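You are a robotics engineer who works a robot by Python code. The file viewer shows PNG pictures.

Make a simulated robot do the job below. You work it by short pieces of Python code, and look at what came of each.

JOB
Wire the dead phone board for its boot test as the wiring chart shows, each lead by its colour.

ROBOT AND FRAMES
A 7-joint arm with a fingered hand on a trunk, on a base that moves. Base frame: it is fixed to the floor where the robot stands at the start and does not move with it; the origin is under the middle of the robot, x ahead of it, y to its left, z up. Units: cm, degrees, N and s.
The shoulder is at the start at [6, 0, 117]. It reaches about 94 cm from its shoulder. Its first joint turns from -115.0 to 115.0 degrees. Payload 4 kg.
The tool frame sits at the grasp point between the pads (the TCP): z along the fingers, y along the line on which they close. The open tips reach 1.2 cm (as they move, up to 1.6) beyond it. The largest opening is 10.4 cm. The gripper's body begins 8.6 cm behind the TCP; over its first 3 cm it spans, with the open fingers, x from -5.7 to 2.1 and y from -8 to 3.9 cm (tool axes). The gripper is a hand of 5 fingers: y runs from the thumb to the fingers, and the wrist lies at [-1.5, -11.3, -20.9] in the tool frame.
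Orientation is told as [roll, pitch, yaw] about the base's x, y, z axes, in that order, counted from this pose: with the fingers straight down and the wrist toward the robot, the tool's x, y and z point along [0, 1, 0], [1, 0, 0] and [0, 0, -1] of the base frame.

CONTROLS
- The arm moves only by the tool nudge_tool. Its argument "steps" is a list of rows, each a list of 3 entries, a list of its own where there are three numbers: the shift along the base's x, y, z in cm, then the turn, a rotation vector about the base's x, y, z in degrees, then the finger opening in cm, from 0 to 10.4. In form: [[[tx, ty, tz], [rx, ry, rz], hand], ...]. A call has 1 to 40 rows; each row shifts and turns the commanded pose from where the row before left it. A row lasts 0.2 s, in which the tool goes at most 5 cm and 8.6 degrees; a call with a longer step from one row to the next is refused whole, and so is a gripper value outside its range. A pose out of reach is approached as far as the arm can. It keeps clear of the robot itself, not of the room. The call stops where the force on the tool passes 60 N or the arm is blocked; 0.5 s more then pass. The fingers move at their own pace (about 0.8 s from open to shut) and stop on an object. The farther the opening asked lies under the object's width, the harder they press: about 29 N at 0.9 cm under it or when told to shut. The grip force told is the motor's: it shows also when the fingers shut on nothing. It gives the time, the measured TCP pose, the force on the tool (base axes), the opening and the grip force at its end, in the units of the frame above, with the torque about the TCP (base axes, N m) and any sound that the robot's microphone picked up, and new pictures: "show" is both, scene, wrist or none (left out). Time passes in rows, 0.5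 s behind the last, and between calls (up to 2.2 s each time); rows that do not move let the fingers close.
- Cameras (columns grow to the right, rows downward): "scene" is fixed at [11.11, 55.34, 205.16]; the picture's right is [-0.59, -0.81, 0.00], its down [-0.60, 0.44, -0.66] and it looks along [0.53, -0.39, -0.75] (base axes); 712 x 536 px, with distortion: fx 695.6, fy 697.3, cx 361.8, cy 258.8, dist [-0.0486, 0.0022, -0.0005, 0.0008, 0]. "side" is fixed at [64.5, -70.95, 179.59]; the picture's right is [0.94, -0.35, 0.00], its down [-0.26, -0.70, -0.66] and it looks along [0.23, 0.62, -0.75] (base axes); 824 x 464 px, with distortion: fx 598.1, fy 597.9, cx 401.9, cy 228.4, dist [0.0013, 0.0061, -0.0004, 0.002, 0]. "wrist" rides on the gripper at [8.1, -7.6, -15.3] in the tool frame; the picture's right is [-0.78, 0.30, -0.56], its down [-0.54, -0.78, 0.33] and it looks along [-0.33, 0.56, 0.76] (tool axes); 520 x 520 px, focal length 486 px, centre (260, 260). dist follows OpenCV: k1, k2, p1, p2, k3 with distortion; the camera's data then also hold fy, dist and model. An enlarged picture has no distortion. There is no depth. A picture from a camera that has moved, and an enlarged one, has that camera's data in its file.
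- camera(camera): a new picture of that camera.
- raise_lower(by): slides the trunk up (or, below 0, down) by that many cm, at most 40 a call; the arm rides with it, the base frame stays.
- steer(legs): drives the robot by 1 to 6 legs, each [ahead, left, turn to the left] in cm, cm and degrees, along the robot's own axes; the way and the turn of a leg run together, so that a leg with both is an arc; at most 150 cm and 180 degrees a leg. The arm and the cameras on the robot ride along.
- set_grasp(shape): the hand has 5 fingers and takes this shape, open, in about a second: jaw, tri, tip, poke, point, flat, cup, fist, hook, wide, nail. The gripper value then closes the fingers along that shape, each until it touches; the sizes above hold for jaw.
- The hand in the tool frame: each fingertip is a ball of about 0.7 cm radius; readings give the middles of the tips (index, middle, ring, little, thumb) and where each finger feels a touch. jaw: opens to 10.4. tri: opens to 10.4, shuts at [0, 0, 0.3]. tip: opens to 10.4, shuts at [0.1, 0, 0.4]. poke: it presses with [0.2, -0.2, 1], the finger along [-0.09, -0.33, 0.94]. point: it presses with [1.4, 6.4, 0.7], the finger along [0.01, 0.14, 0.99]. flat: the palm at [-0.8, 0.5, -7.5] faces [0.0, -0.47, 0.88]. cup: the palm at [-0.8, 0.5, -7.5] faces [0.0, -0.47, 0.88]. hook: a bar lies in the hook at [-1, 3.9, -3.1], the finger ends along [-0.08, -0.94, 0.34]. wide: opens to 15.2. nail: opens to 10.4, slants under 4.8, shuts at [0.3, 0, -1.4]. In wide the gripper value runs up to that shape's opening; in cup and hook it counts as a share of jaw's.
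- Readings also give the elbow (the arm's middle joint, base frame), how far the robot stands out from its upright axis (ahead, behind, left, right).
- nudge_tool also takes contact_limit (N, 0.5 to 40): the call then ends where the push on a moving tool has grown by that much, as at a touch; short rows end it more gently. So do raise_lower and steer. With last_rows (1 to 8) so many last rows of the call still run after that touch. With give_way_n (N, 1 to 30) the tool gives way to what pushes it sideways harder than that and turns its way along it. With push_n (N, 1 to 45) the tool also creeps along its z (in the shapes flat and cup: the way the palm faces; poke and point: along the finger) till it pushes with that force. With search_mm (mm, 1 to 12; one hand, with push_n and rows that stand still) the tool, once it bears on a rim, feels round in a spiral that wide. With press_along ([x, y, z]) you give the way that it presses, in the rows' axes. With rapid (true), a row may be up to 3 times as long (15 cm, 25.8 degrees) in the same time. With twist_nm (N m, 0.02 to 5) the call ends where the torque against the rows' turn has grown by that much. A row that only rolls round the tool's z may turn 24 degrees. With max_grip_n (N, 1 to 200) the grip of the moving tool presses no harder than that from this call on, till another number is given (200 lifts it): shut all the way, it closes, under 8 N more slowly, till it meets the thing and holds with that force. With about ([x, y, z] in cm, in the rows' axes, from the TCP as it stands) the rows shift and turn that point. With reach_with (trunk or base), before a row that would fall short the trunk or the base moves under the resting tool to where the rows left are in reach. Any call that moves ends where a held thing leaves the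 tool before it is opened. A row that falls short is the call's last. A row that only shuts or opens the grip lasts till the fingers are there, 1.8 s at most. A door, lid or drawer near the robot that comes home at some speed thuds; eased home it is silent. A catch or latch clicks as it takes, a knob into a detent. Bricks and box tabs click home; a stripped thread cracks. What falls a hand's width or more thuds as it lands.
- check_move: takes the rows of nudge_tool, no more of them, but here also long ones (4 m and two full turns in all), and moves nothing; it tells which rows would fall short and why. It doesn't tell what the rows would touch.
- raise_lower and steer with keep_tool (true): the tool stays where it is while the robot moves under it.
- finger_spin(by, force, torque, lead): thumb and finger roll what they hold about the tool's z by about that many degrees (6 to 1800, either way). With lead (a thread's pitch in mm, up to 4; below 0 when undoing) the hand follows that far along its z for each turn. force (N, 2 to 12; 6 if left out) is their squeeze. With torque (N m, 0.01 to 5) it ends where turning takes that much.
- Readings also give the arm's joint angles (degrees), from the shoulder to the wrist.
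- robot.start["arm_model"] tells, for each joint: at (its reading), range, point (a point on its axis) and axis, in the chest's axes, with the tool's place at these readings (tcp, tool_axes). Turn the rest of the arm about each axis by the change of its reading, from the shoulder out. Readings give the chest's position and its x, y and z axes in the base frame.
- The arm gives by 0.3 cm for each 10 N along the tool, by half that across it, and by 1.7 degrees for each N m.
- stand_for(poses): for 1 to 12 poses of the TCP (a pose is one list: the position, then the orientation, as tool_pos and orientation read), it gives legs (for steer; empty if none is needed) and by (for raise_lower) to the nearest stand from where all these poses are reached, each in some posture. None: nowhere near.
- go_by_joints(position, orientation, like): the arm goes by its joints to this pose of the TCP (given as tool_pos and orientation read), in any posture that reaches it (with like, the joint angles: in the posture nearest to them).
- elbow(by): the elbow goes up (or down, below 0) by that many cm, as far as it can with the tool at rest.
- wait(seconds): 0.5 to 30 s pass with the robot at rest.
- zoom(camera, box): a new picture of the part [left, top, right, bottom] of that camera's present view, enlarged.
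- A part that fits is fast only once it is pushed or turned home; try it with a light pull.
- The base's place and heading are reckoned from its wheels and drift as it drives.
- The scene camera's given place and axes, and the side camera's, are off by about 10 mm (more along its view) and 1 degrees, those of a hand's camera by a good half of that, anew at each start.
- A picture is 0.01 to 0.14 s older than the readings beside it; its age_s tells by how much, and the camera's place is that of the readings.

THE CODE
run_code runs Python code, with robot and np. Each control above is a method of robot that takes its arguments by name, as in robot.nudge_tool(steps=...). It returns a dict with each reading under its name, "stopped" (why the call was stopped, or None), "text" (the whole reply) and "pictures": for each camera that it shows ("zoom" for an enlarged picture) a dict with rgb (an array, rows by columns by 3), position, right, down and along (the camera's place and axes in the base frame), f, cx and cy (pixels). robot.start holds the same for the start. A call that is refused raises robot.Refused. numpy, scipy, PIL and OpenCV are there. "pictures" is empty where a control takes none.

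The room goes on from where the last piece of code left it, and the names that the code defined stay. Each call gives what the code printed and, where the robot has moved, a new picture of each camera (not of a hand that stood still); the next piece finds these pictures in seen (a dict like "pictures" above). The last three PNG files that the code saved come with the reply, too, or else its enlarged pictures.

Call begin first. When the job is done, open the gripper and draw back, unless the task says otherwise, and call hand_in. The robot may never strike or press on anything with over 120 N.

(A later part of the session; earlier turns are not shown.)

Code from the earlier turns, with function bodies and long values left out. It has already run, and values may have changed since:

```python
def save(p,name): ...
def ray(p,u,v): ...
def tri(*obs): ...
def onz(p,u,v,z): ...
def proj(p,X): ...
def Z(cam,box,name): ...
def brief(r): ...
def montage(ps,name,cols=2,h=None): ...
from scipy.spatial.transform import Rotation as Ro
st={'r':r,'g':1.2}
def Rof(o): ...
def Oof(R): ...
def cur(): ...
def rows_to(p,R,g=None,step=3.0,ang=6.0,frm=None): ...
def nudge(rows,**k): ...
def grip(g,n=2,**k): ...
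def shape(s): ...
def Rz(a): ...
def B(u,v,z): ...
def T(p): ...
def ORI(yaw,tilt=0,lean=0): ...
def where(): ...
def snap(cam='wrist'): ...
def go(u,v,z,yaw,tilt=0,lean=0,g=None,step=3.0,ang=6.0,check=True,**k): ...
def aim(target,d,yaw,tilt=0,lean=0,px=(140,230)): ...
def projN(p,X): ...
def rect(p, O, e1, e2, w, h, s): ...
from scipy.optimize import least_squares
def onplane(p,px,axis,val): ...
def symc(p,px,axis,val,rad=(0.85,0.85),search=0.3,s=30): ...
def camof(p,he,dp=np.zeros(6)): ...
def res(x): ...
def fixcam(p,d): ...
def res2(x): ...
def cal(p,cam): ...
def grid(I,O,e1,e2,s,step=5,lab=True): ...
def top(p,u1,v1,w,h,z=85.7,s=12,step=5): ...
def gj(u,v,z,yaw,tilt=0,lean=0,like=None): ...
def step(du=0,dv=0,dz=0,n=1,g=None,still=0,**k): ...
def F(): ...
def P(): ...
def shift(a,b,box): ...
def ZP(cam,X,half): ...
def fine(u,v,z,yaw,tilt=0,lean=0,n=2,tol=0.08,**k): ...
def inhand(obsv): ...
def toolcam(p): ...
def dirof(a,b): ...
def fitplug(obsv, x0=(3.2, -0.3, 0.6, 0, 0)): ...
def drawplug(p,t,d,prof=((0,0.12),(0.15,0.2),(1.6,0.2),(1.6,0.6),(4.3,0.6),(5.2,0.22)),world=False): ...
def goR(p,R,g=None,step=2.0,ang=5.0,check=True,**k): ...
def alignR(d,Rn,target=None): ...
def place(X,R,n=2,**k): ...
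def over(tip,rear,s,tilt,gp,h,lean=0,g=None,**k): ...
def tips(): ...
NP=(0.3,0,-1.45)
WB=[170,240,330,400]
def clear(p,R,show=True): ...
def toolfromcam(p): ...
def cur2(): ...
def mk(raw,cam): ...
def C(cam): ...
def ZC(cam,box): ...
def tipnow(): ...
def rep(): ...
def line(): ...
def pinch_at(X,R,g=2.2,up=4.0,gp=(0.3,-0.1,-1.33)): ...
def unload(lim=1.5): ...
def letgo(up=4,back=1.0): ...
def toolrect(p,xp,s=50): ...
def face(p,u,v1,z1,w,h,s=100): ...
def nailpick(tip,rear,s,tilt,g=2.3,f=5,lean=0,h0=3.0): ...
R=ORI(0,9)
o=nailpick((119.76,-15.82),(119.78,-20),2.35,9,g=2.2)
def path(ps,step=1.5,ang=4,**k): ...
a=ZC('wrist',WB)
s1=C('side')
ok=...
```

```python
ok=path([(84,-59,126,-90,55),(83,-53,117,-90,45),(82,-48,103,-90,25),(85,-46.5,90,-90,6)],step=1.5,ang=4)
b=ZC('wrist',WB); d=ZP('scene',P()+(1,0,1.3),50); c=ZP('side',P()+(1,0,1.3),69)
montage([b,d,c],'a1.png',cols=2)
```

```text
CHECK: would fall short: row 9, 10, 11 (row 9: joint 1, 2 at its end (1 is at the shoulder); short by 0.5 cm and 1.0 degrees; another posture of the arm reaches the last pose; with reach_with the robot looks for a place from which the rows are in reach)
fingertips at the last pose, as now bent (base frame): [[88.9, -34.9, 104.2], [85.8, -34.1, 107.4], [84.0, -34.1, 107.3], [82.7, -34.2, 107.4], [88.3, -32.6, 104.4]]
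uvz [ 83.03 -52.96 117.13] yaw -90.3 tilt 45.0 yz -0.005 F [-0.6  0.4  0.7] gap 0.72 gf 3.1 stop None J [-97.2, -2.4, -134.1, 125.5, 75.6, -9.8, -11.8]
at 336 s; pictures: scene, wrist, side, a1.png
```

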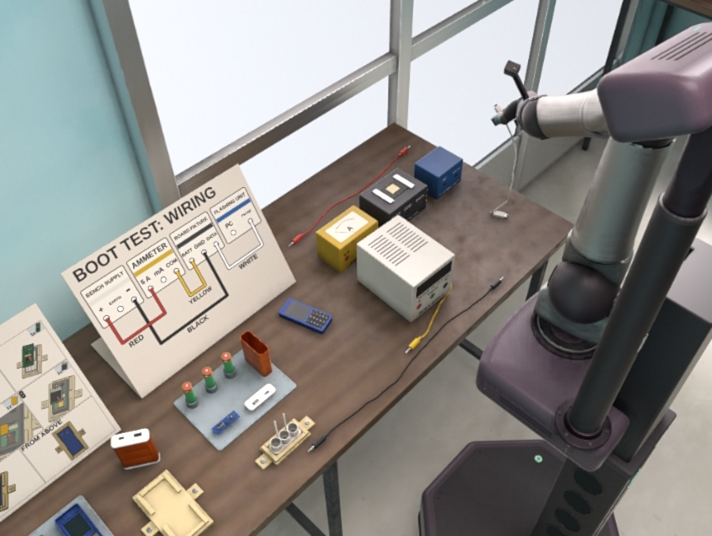

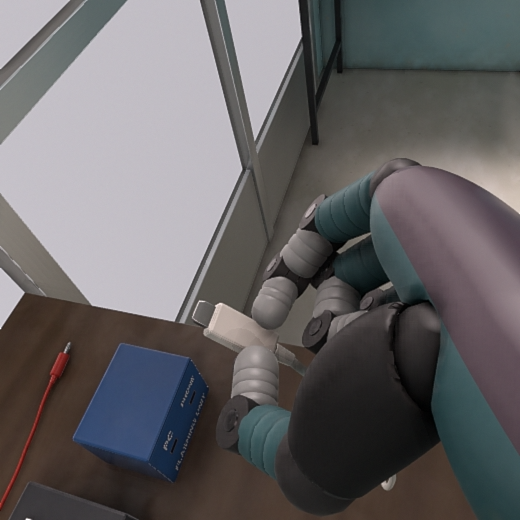

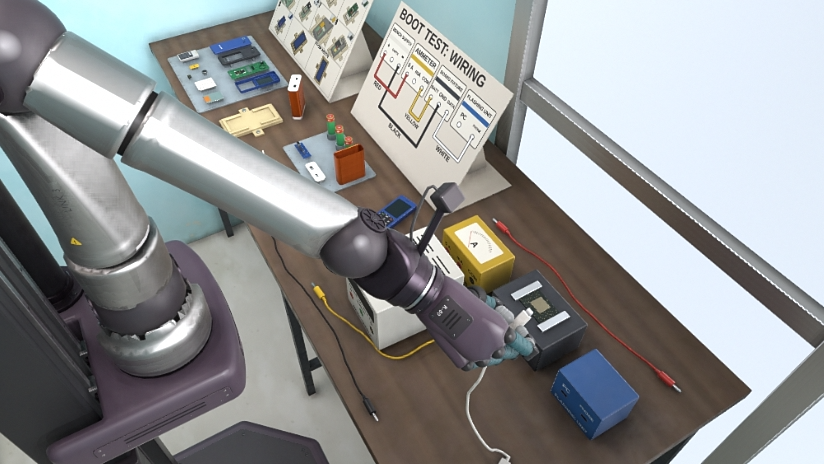

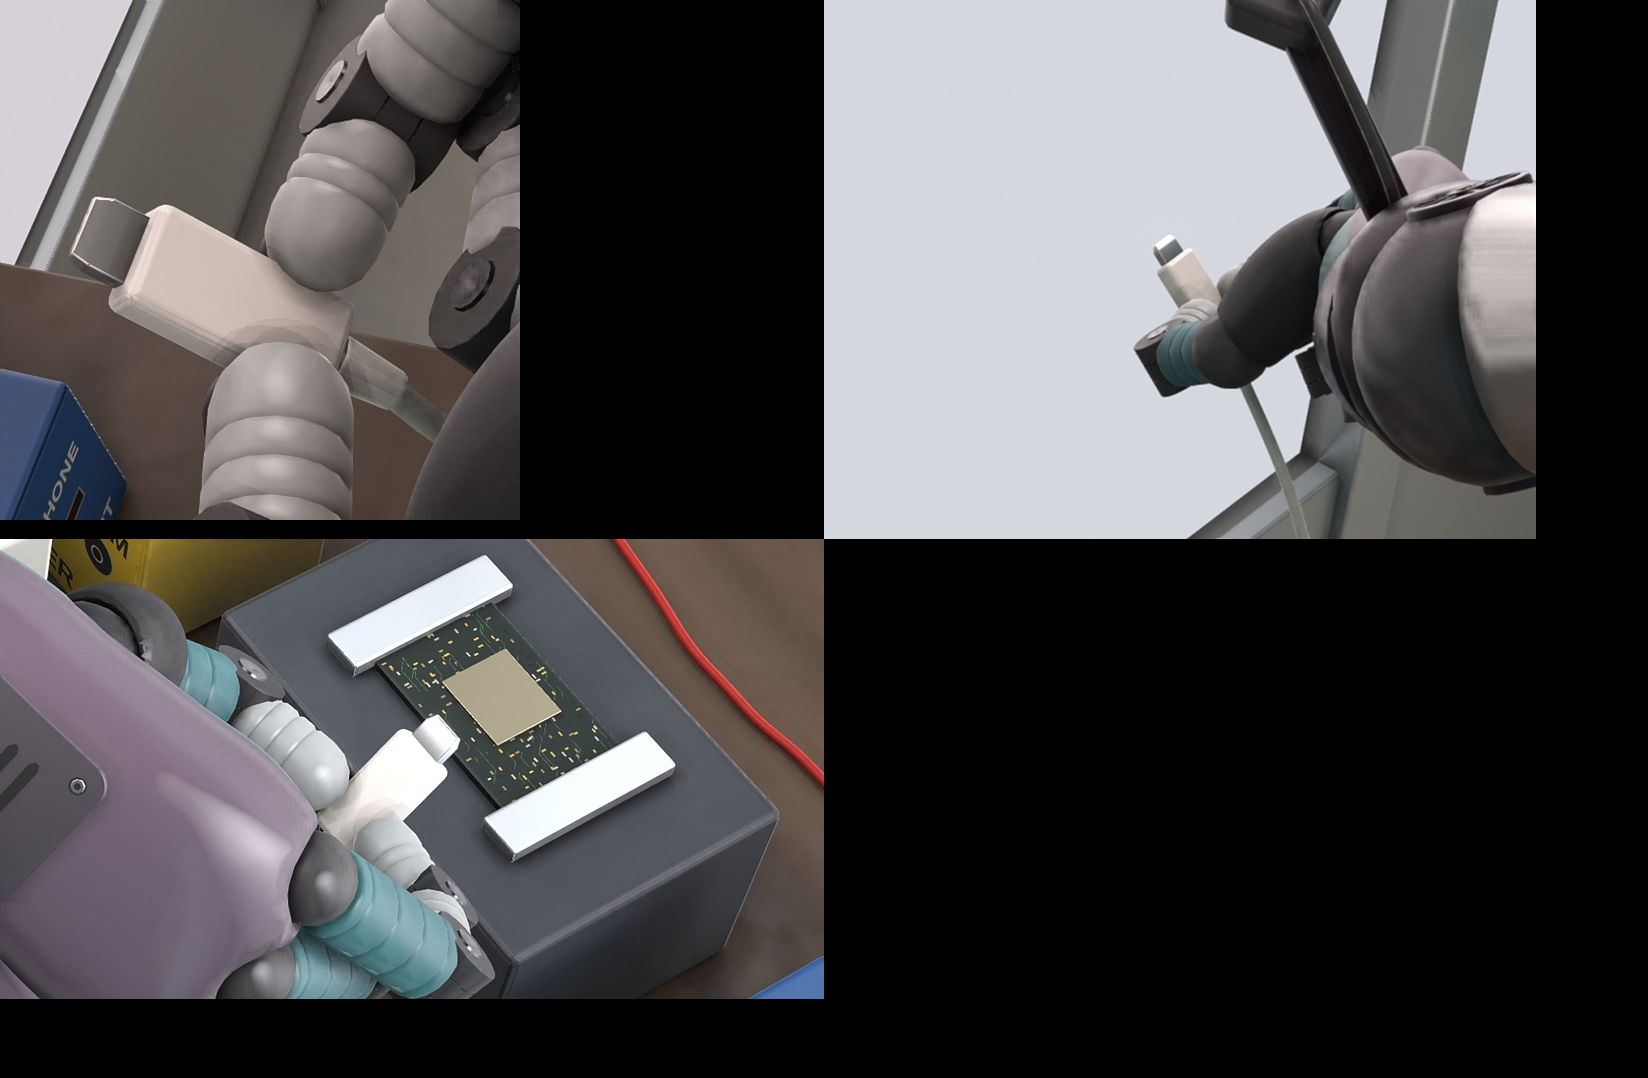

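```python
def chk(ps):
    rows=[];frm=cur()
    for q in ps:
        p,R=B(*q[:3]),ORI(*q[3:]); n=int(max(1,np.ceil(np.linalg.norm(p-frm[0])/3),np.ceil(np.degrees(np.linalg.norm(Ro.from_matrix(R@frm[1].T).as_rotvec()))/6)))
        rows+=rows_to(p,R,None,3,6,frm=frm); frm=(p,R)
    t=robot.check_move(steps=rows[:40])['text'].split('\n')[0]; print(ps,len(rows),t[:220]); return 'every row' in t
chk([(88,-50,113,-90,20),(87,-47,100,-90,6),(87,-46,90,-90,6)])
chk([(86,-50,117,-90,10),(87,-47,100,-90,6),(87,-46,90,-90,6)])
chk([(90,-50,110,-100,30),(88,-47,100,-100,6),(87,-46,90,-90,6)])
chk([(88,-44,114,-90,20),(87,-44,100,-90,6),(87,-46,90,-90,6)])
print(T(st['r']['elbow']))
```

```text
[(88, -50, 113, -90, 20), (87, -47, 100, -90, 6), (87, -46, 90, -90, 6)] 14 would fall short: row 5, 6, 7, 8, 9, 10, 11, 12, 13, 14 (row 5: joint 1, 2 at its end (1 is at the shoulder); short by 0.9 cm and 3.0 degrees; another posture of the arm reaches the last pose; with reach_with the robot l
[(86, -50, 117, -90, 10), (87, -47, 100, -90, 6), (87, -46, 90, -90, 6)] 16 would fall short: row 7, 8, 9, 10, 11, 12, 13, 14, 15, 16 (row 7: joint 1, 2 at its end (1 is at the shoulder); short by 3.0 cm and 1.0 degrees; another posture of the arm reaches the last pose; with reach_with the robot
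[(90, -50, 110, -100, 30), (88, -47, 100, -100, 6), (87, -46, 90, -90, 6)] 12 would fall short: row 3, 4, 5, 6, 7, 8, 9, 10, 11, 12 (row 3: joint 1, 2 at its end (1 is at the shoulder); short by 1.1 cm and 2.0 degrees; another posture of the arm reaches the last pose; with reach_with the robot loo
[(88, -44, 114, -90, 20), (87, -44, 100, -90, 6), (87, -46, 90, -90, 6)] 14 would fall short: row 5, 6, 7, 8, 9, 10, 11, 12, 13, 14 (row 5: joint 1, 2 at its end (1 is at the shoulder); short by 0.4 cm and 1.0 degrees; another posture of the arm reaches the last pose; with reach_with the robot l
[ 44.38 -25.59 152.05]
at 336 s; pictures: scene, wrist, side
```

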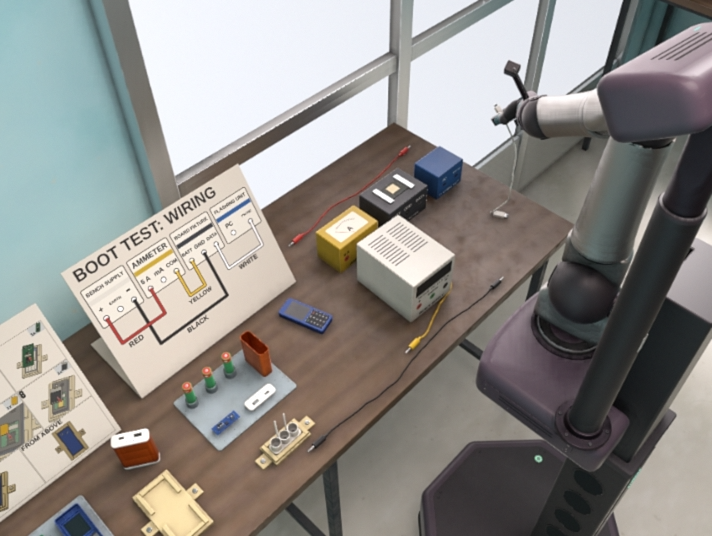

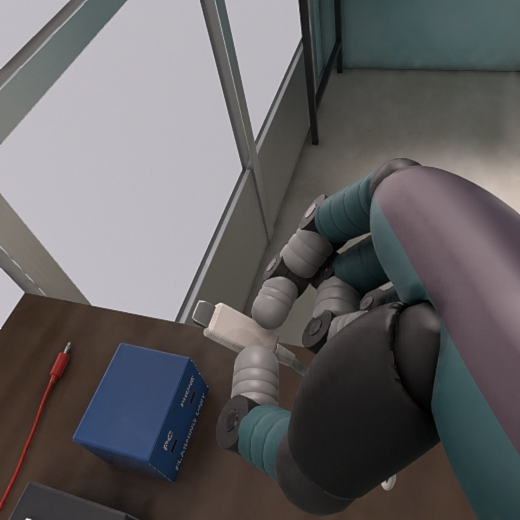

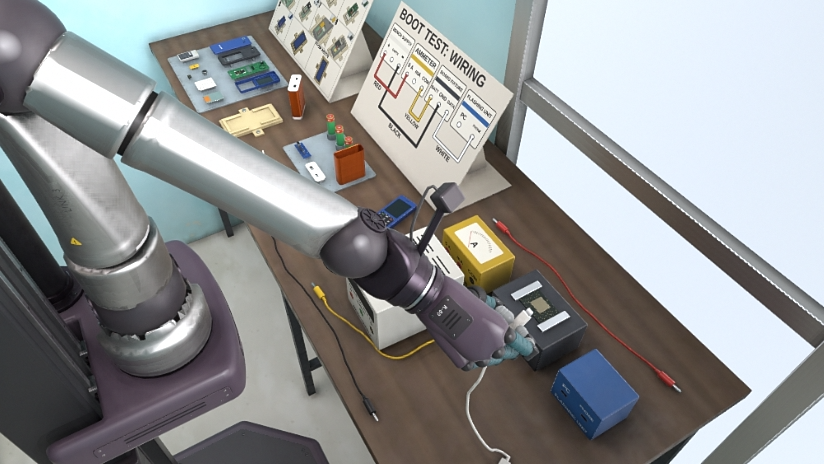

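```python
AM=robot.start['arm_model']
def FK(q,links=False):
    Rm=np.eye(3);t=np.zeros(3);pts=[]
    for i in range(7):
        a=np.array(AM['axis'][i]);a/=np.linalg.norm(a);p=np.array(AM['point'][i]); pts.append(Rm@p+t)
        Ri=Ro.from_rotvec(a*np.radians(q[i]-AM['at'][i])).as_matrix()
        t=Rm@(p-Ri@p)+t; Rm=Rm@Ri
    Rc=np.array(st['r']['chest axes']).T; pc=np.array(st['r']['chest position'])
    P_=pc+Rc@(Rm@np.array(AM['tcp'])+t); R_=Rc@Rm@np.array(AM['tool_axes']).T
    return (P_,R_,[pc+Rc@x for x in pts]) if links else (P_,R_)
LO,HI=np.array(AM['range']).T
def IK(p,R,like,w=0.003):
    f=lambda q:np.concatenate([FK(q)[0]-p,np.degrees(Ro.from_matrix(FK(q)[1]@R.T).as_rotvec())*0.5,w*(q-like)])
    s=least_squares(f,np.clip(like,LO+1,HI-1),bounds=(LO,HI)); return s.x,np.linalg.norm(s.fun[:6])
q0=np.array(st['r']['joint angles']); print(T(FK(q0)[0]),P())
tg=(85,-50,110,-90,25)
for like in ([-20,15,-50,120,0,20,70],[-20,15,-50,120,60,20,10],[0,15,-30,120,60,20,0]):
    q,e=IK(B(*tg[:3]),ORI(*tg[3:]),np.array(like,float)); print(q.round(0),round(e,2),[list(T(FK(q0+(q-q0)*s)[0]).round(0)) for s in (.25,.5,.75)])
```

```text
[ 83.06 -53.08 117.03] [ 83.03 -52.96 117.13]
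[-31.  25. -66. 119.  -3.  13.  76.] 0.0 [[np.float64(85.0), np.float64(-51.0), np.float64(122.0)], [np.float64(87.0), np.float64(-49.0), np.float64(121.0)], [np.float64(87.0), np.float64(-49.0), np.float64(117.0)]]
[-38.  38. -81. 119.  52.  19.  27.] 0.0 [[np.float64(85.0), np.float64(-52.0), np.float64(123.0)], [np.float64(86.0), np.float64(-50.0), np.float64(123.0)], [np.float64(87.0), np.float64(-49.0), np.float64(119.0)]]
[-38.  38. -81. 119.  52.  19.  28.] 0.0 [[np.float64(85.0), np.float64(-52.0), np.float64(123.0)], [np.float64(86.0), np.float64(-50.0), np.float64(123.0)], [np.float64(87.0), np.float64(-49.0), np.float64(119.0)]]
at 336 s; pictures: none, as the robot has not moved
```

```python
gj(*tg,like=[-38,38,-81,119,52,19,27]); where(); tips()
ok=path([(84,-48,100,-90,15),(85,-47,90,-90,6)],step=1.5,ang=4)
b=ZC('wrist',WB); d=ZP('scene',P()+(1,0,1.3),50); c=ZP('side',P()+(1,0,1.3),69)
montage([b,d,c],'a1.png',cols=2)
```

```text
Traceback (most recent call last):
  File "code52", line 2, in <module>
    gj(*tg,like=[-38,38,-81,119,52,19,27]); where(); tips()
    ~~^^^^^^^^^^^^^^^^^^^^^^^^^^^^^^^^^^^^
  File "code16", line 4, in gj
    r=robot.go_by_joints(position=[float(a) for a in B(u,v,z)],orientation=[float(a) for a in Oof(ORI(yaw,tilt,lean))],**k); st['r']=r; return r
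Refused: it found no way there; nothing moved
at 336 s; pictures: scene, wrist, side
```

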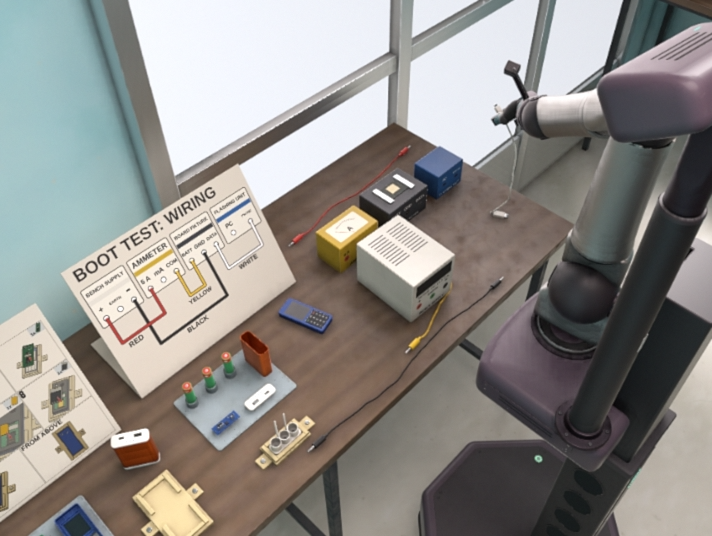

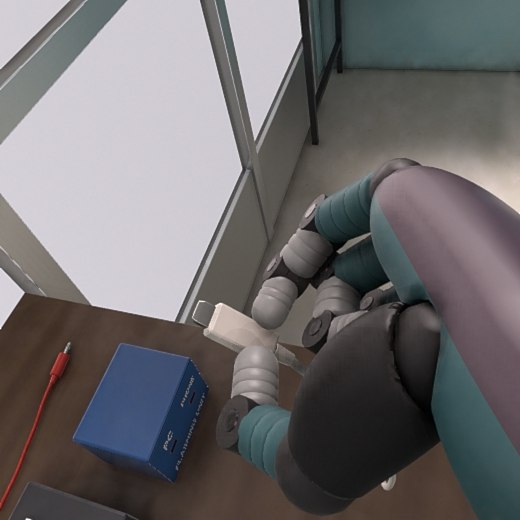

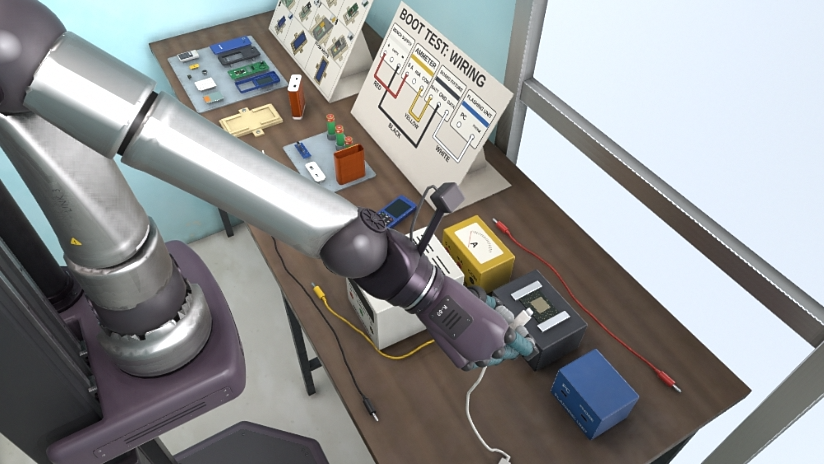

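```python
r=robot.elbow(by=-4); st['r']=r; where(); tips(); print(T(r['elbow']))
chk([(84,-48,100,-90,15),(85,-47,90,-90,6)])
```

```text
uvz [ 83.01 -53.16 117.05] yaw -90.4 tilt 45.0 yz -0.007 F [-1.   0.3 -0.2] gap 0.7 gf 3.1 stop None J [-62.0, -17.1, -91.2, 125.5, 78.9, -24.7, -23.4]
  gap 0.7 gf 3.1 tips [0.4, 1.01, -1.34] [-0.92, -0.43, -5.31] [0.32, -1.32, -1.48] touch [[0.03, 0.33, -0.88], None, None, None, [0.06, -0.79, -0.78]]
[ 39.74 -33.25 150.41]
[(84, -48, 100, -90, 15), (85, -47, 90, -90, 6)] 10 would fall short: row 4, 5, 6, 7, 8, 9, 10 (row 4: joint 1, 2 at its end (1 is at the shoulder); short by 1.9 cm and 3.0 degrees; another posture of the arm reaches the last pose; with reach_with the robot looks for a pl
at 337 s; pictures: scene, wrist, side
```

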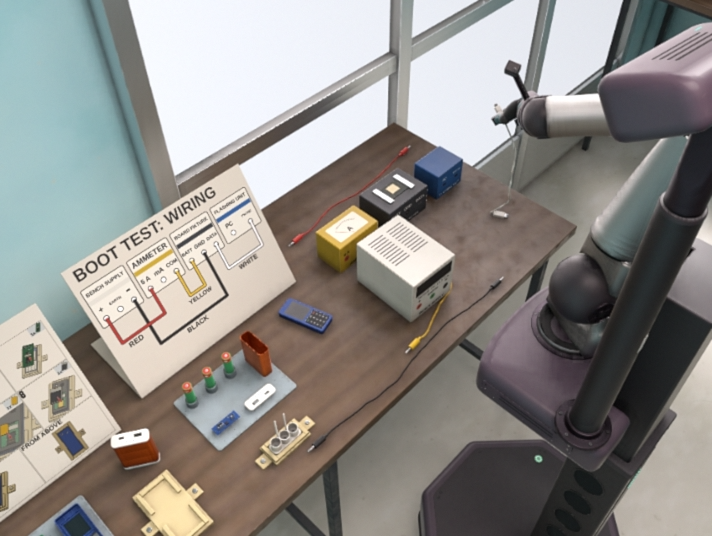

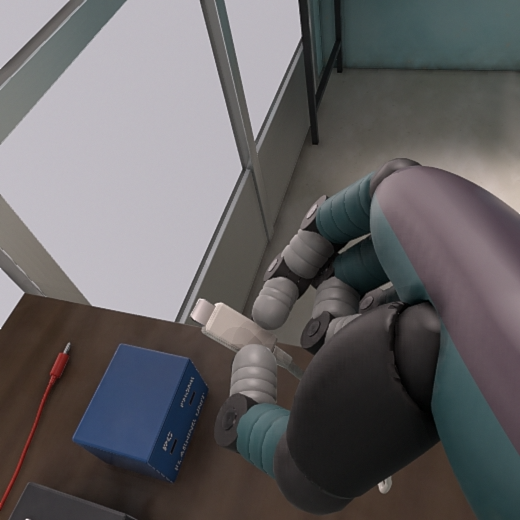

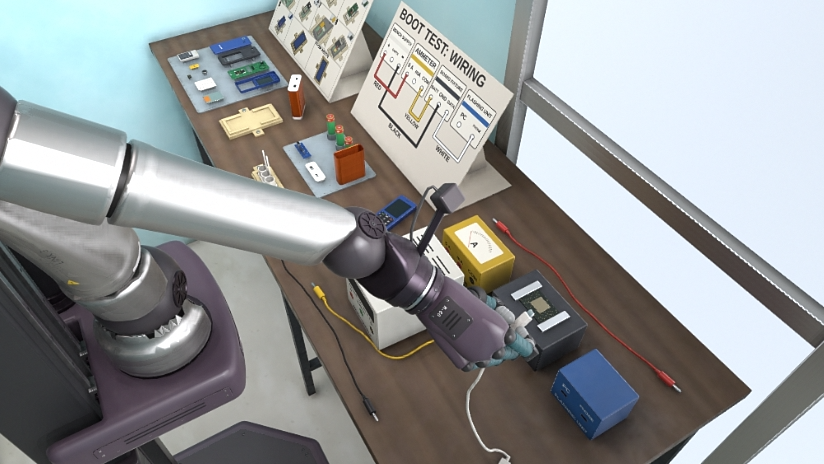

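```python
r=robot.raise_lower(by=-28); st['r']=r; where(); tips()
b=ZC('wrist',WB); c=ZP('side',P()+(1,0,1.3),90)
montage([b,c],'a1.png',cols=2)
```

```text
uvz [ 83.14 -53.11  89.11] yaw -90.4 tilt 45.0 yz -0.007 F [ 0.  -0.4 -0.2] gap 0.7 gf 3.2 stop None J [-61.7, -17.4, -90.8, 125.4, 79.2, -24.9, -23.8]
  gap 0.7 gf 3.2 tips [0.4, 1.01, -1.34] [-0.92, -0.43, -5.31] [0.37, -1.32, -1.5] touch [[0.05, 0.49, -0.79], None, None, None, [0.02, -0.77, -0.75]]
at 342 s; pictures: scene, wrist, side, a1.png
```

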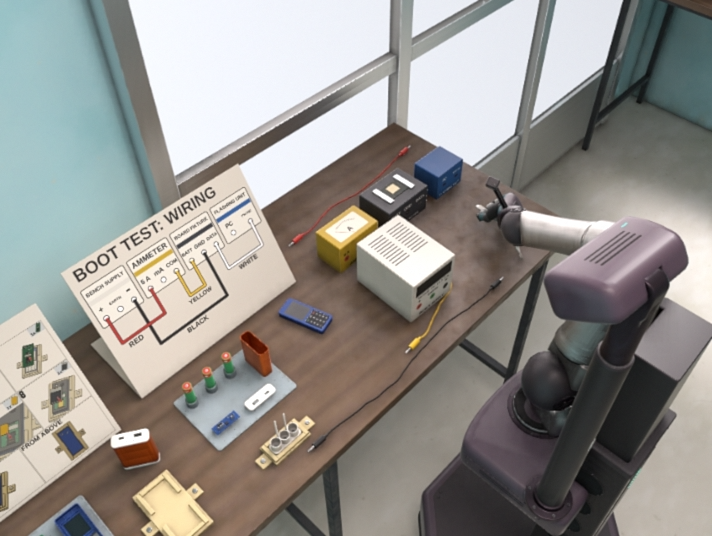

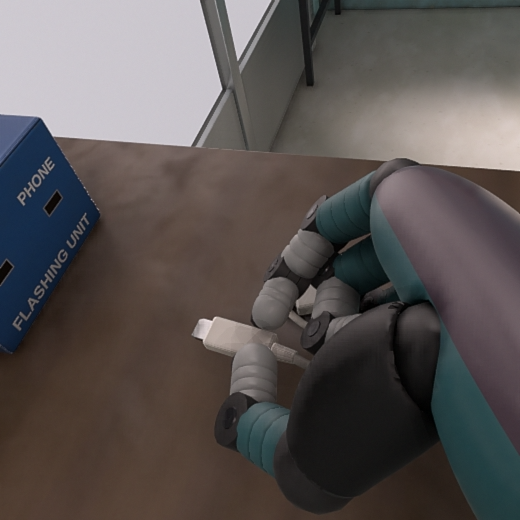

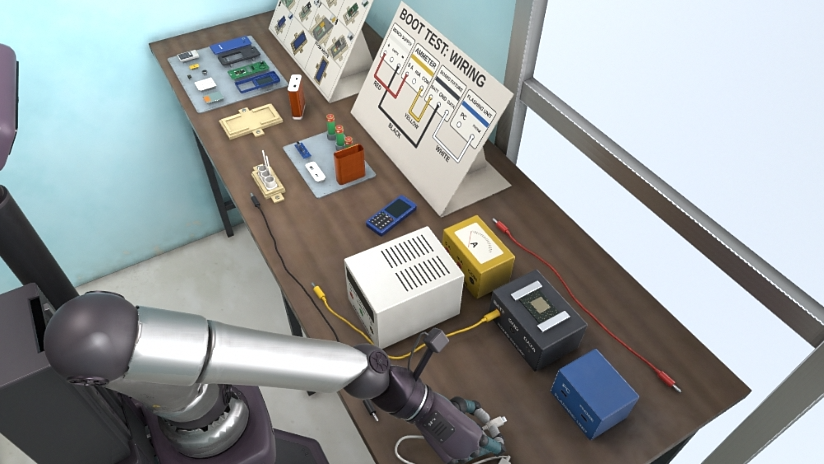

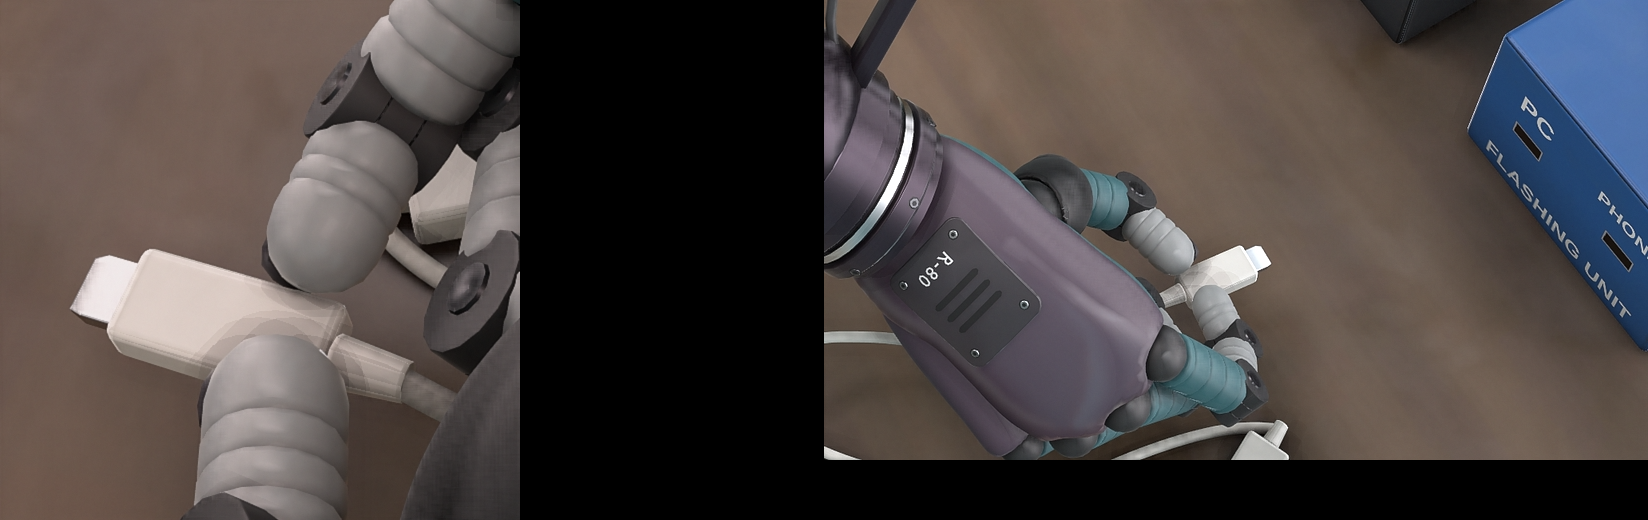

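```python
if chk([(87,-48,87,-90,15),(87.5,-47,85.3,-90,10)]):
    path([(87,-48,87,-90,15)],step=1.5,ang=5)
    go(87.5,-47,85.0,-90,10,step=0.8,contact_limit=3); where()
    grip(2.3); step(dz=8,n=4); where()
    go(84,-49,98,-90,10); where()
    a=C('wrist')
    montage([top(cal(robot.camera(camera='scene')['pictures']['scene'],'scene'),100,-30,40,38,z=85.6,s=18),top(a,100,-30,40,38,z=85.6,s=18)],'a1.png')
```

```text
[(87, -48, 87, -90, 15), (87.5, -47, 85.3, -90, 10)] 7 would fall short: row 7 (row 7: joint 1, 2 at its end (1 is at the shoulder); short by 2.1 cm and 5.0 degrees; another posture of the arm reaches the last pose; with reach_with the robot looks for a place from which the
at 342 s; pictures: scene, wrist, side
```

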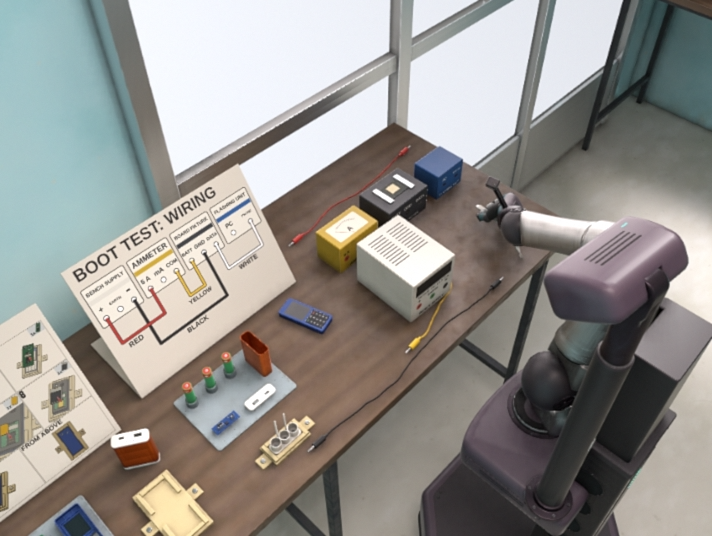

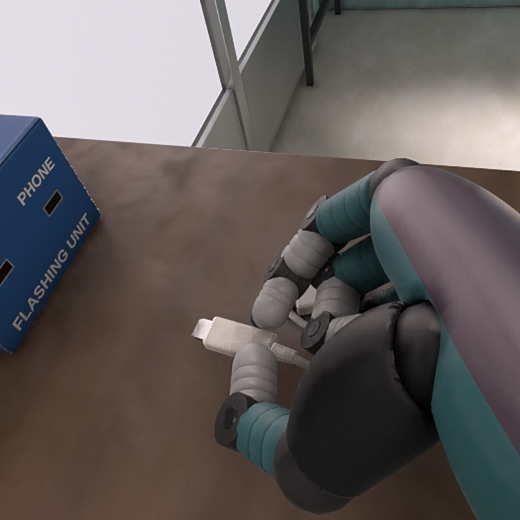

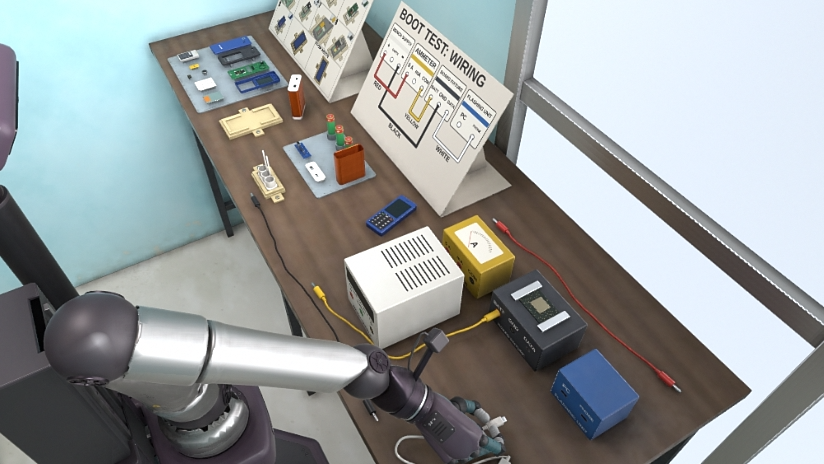

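```python
if path([(86.5,-48.5,87.5,-90,18)],step=1.5,ang=5):
    r=robot.raise_lower(by=-2.3,contact_limit=3); st['r']=r; where(); tips()
    grip(2.4)
    st['r']=robot.raise_lower(by=22); where()
    montage([top(cal(robot.camera(camera='scene')['pictures']['scene'],'scene'),100,-30,40,38,z=85.6,s=18)],'a1.png',cols=1)
```

```text
uvz [ 86.44 -48.43  87.37] yaw -89.7 tilt 18.1 yz 0.000 F [ 0.1 -0.4  0.7] gap 0.7 gf 2.9 stop None J [-104.6, -17.9, -116.7, 109.1, 115.7, -52.5, -63.6]
  gap 0.7 gf 2.9 tips [0.4, 1.01, -1.34] [-0.92, -0.43, -5.31] [0.37, -1.32, -1.5] touch [[0.0, 0.5, -0.8], None, None, None, [0.02, -0.84, -0.8]]
uvz [ 86.42 -48.46  84.93] yaw -89.7 tilt 18.2 yz -0.000 F [-0.3 -0.   0.1] gap 0.66 gf 3.0 stop None J [-104.8, -17.8, -117.0, 109.3, 115.6, -52.3, -63.3]
  gap 0.66 gf 3.0 tips [0.39, 0.88, -1.39] [-0.88, -0.4, -5.45] [0.34, -1.28, -1.53] touch [[0.01, 0.54, -0.81], None, None, None, [-0.04, -0.83, -0.69]]
uvz [ 86.5  -48.4  106.94] yaw -89.6 tilt 18.2 yz -0.002 F [-0.2  0.2 -1.1] gap 2.34 gf 0.1 stop None J [-104.8, -17.6, -117.1, 109.1, 116.1, -52.3, -63.8]
at 351 s; pictures: scene, wrist, side, a1.png
```

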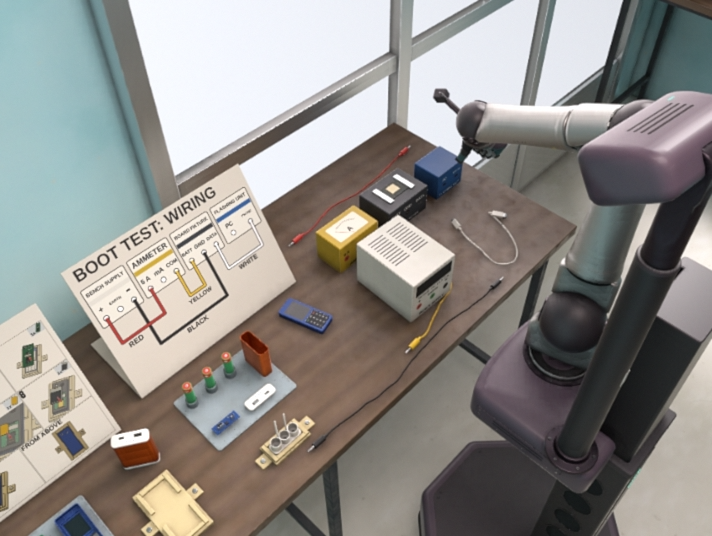

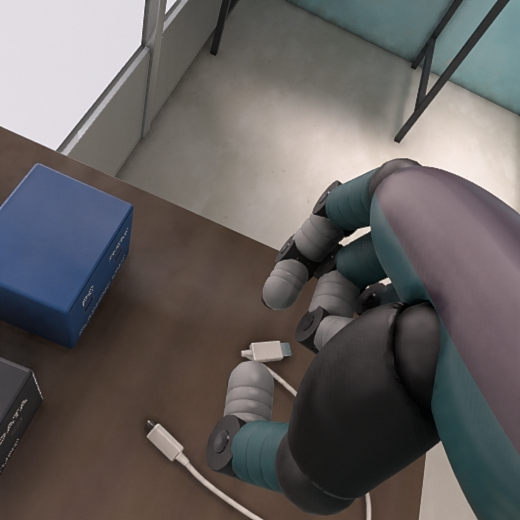

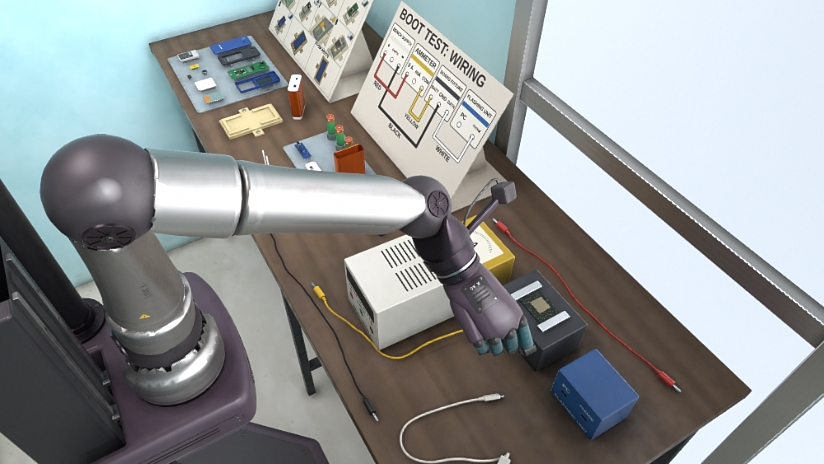

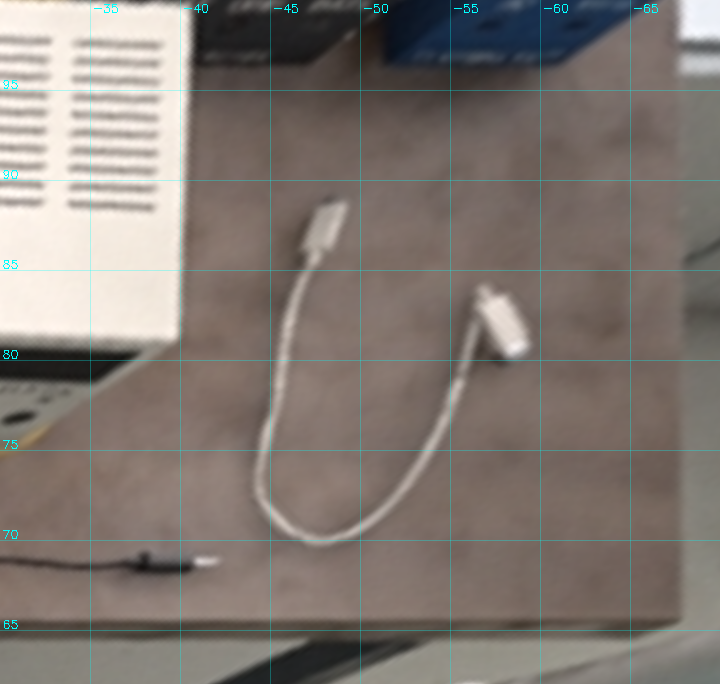

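```python
st['r']=robot.raise_lower(by=8.3); where()
def trygj(cands):
    for tg,like in cands:
        try:
            gj(*tg,like=like); where(); return True
        except robot.Refused as e: print('refused',tg,e)
    return False
trygj([((84,-48,115,-90,5),[-44,34,-74,115,0,36,71]),((82,-44,115,-90,5),[-10,15,-30,110,50,45,20]),((84,-44,120,-60,5),[0,10,-20,110,30,40,10])])
```

```text
uvz [ 86.54 -48.33 115.16] yaw -89.6 tilt 18.1 yz 0.000 F [ 0.9 -0.2  0.4] gap 2.34 gf 0.1 stop None J [-104.8, -17.8, -116.9, 109.2, 115.7, -52.4, -63.5]
uvz [ 84.04 -48.06 114.96] yaw -90.1 tilt 5.1 yz 0.002 F [ 0.8 -0.6  1.2] gap 2.34 gf 0.1 stop None J [-38.4, 27.1, -73.5, 104.9, -6.0, 44.1, 67.7]
at 356 s; pictures: scene, wrist, side
```

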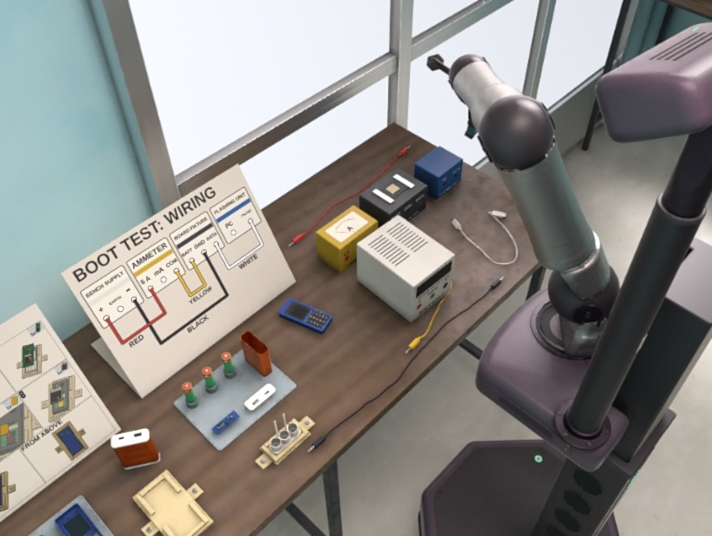

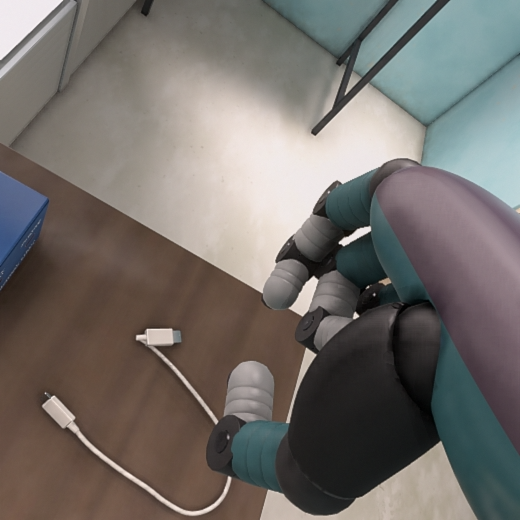

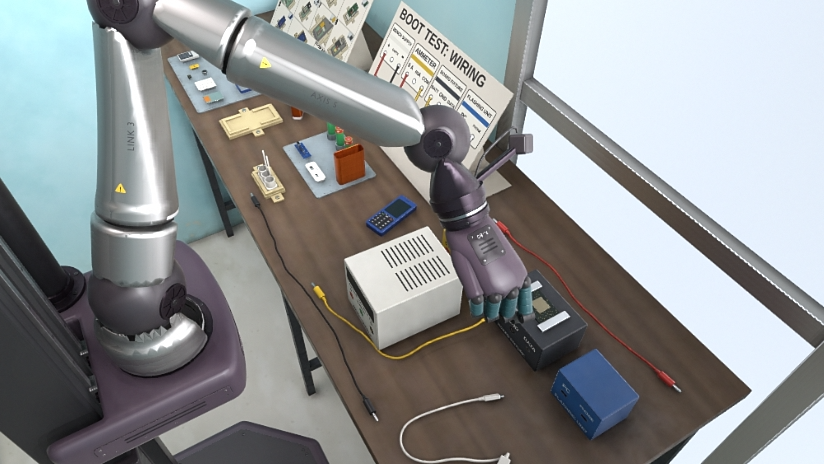

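```python
go(81,-50,96,-95,3); where()
a=ZP('wrist',(87.3,-47.8,85.7),65); b=ZP('wrist',(82,-57.5,85.7),55)
montage([top(a,91,-44.5,6.5,7,z=85.92,s=100,step=1),top(b,85.5,-54,6.5,7,z=86.05,s=100,step=1)],'a1.png'); save(b,'a2.png')
```

```text
uvz [ 80.97 -49.97  96.15] yaw -95.0 tilt 3.0 yz -0.002 F [0.4 0.3 0.8] gap 2.34 gf 0.2 stop None J [-20.6, 47.8, -54.7, 114.9, 6.3, 19.9, 71.9]
at 358 s; pictures: scene, wrist, side, a1.png, a2.png
```

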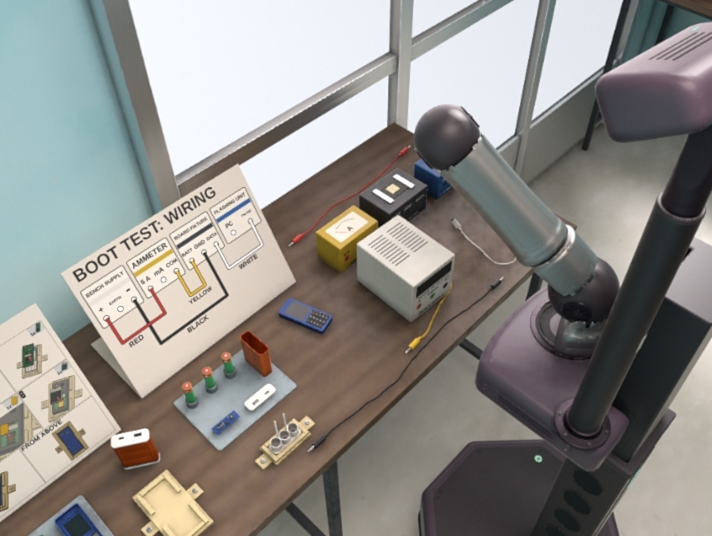

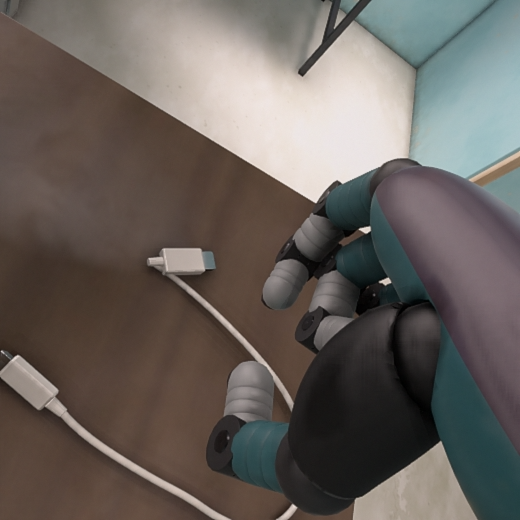

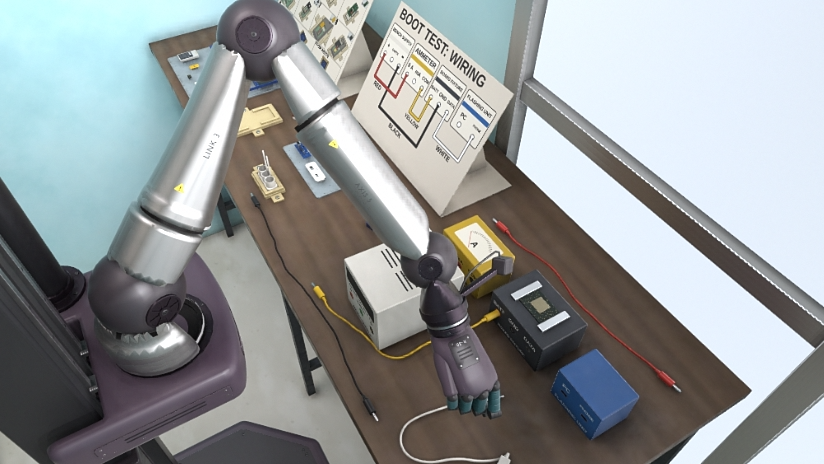

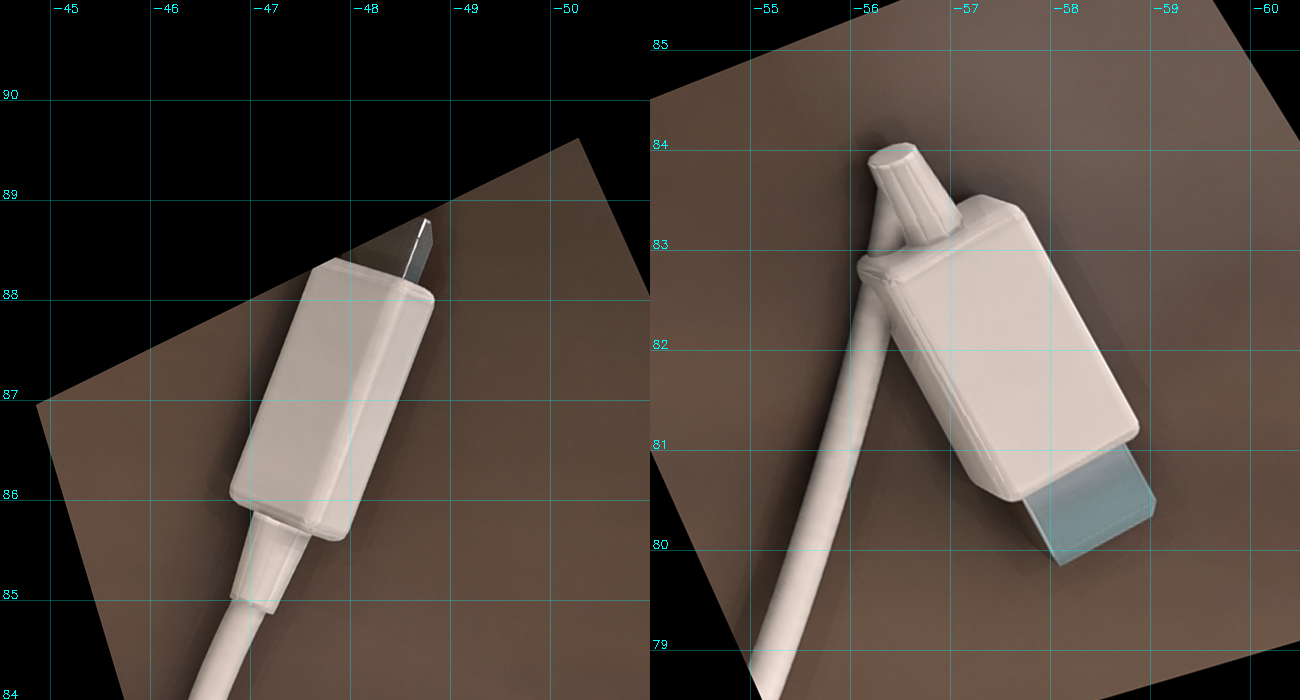

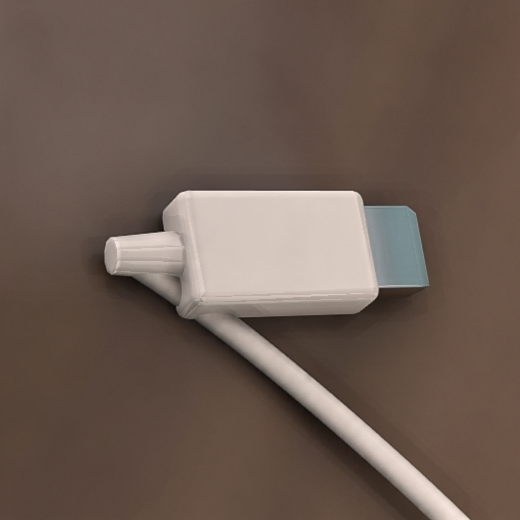

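```python
for le in (0,):
    chk([(82,-56,94,-170,3),(82,-57.5,90,-240,3),(82,-57.5,84.3,-240,3)])
    chk([(82,-56,94,-30,3),(82,-57.5,94,50,3),(82,-57.5,90,119,3),(82,-57.5,84.3,119,3)])
for like in ([0,70,-40,80,30,80,150],[0,70,-40,80,-150,-80,-30],[60,70,40,80,-30,80,-150],[60,70,40,80,150,-80,30]):
    q,e=IK(B(82,-57.5,84.3),ORI(-240,3),np.array(like,float)); print(q.round(0),round(e,2))
```

```text
[(82, -56, 94, -170, 3), (82, -57.5, 90, -240, 3), (82, -57.5, 84.3, -240, 3)] 27 every row is in reach
[(82, -56, 94, -30, 3), (82, -57.5, 94, 50, 3), (82, -57.5, 90, 119, 3), (82, -57.5, 84.3, 119, 3)] 39 every row is in reach
[ 18.  93. -71.  52.  73. 110. 172.] 0.02
[  26.   81.  -39.   52. -137.  -97.    0.] 0.0
[  59.   80.   38.   52.  -26.   92. -148.] 0.0
[ 59.  80.  38.  52. 154. -92.  32.] 0.0
at 358 s; pictures: scene, wrist, side
```

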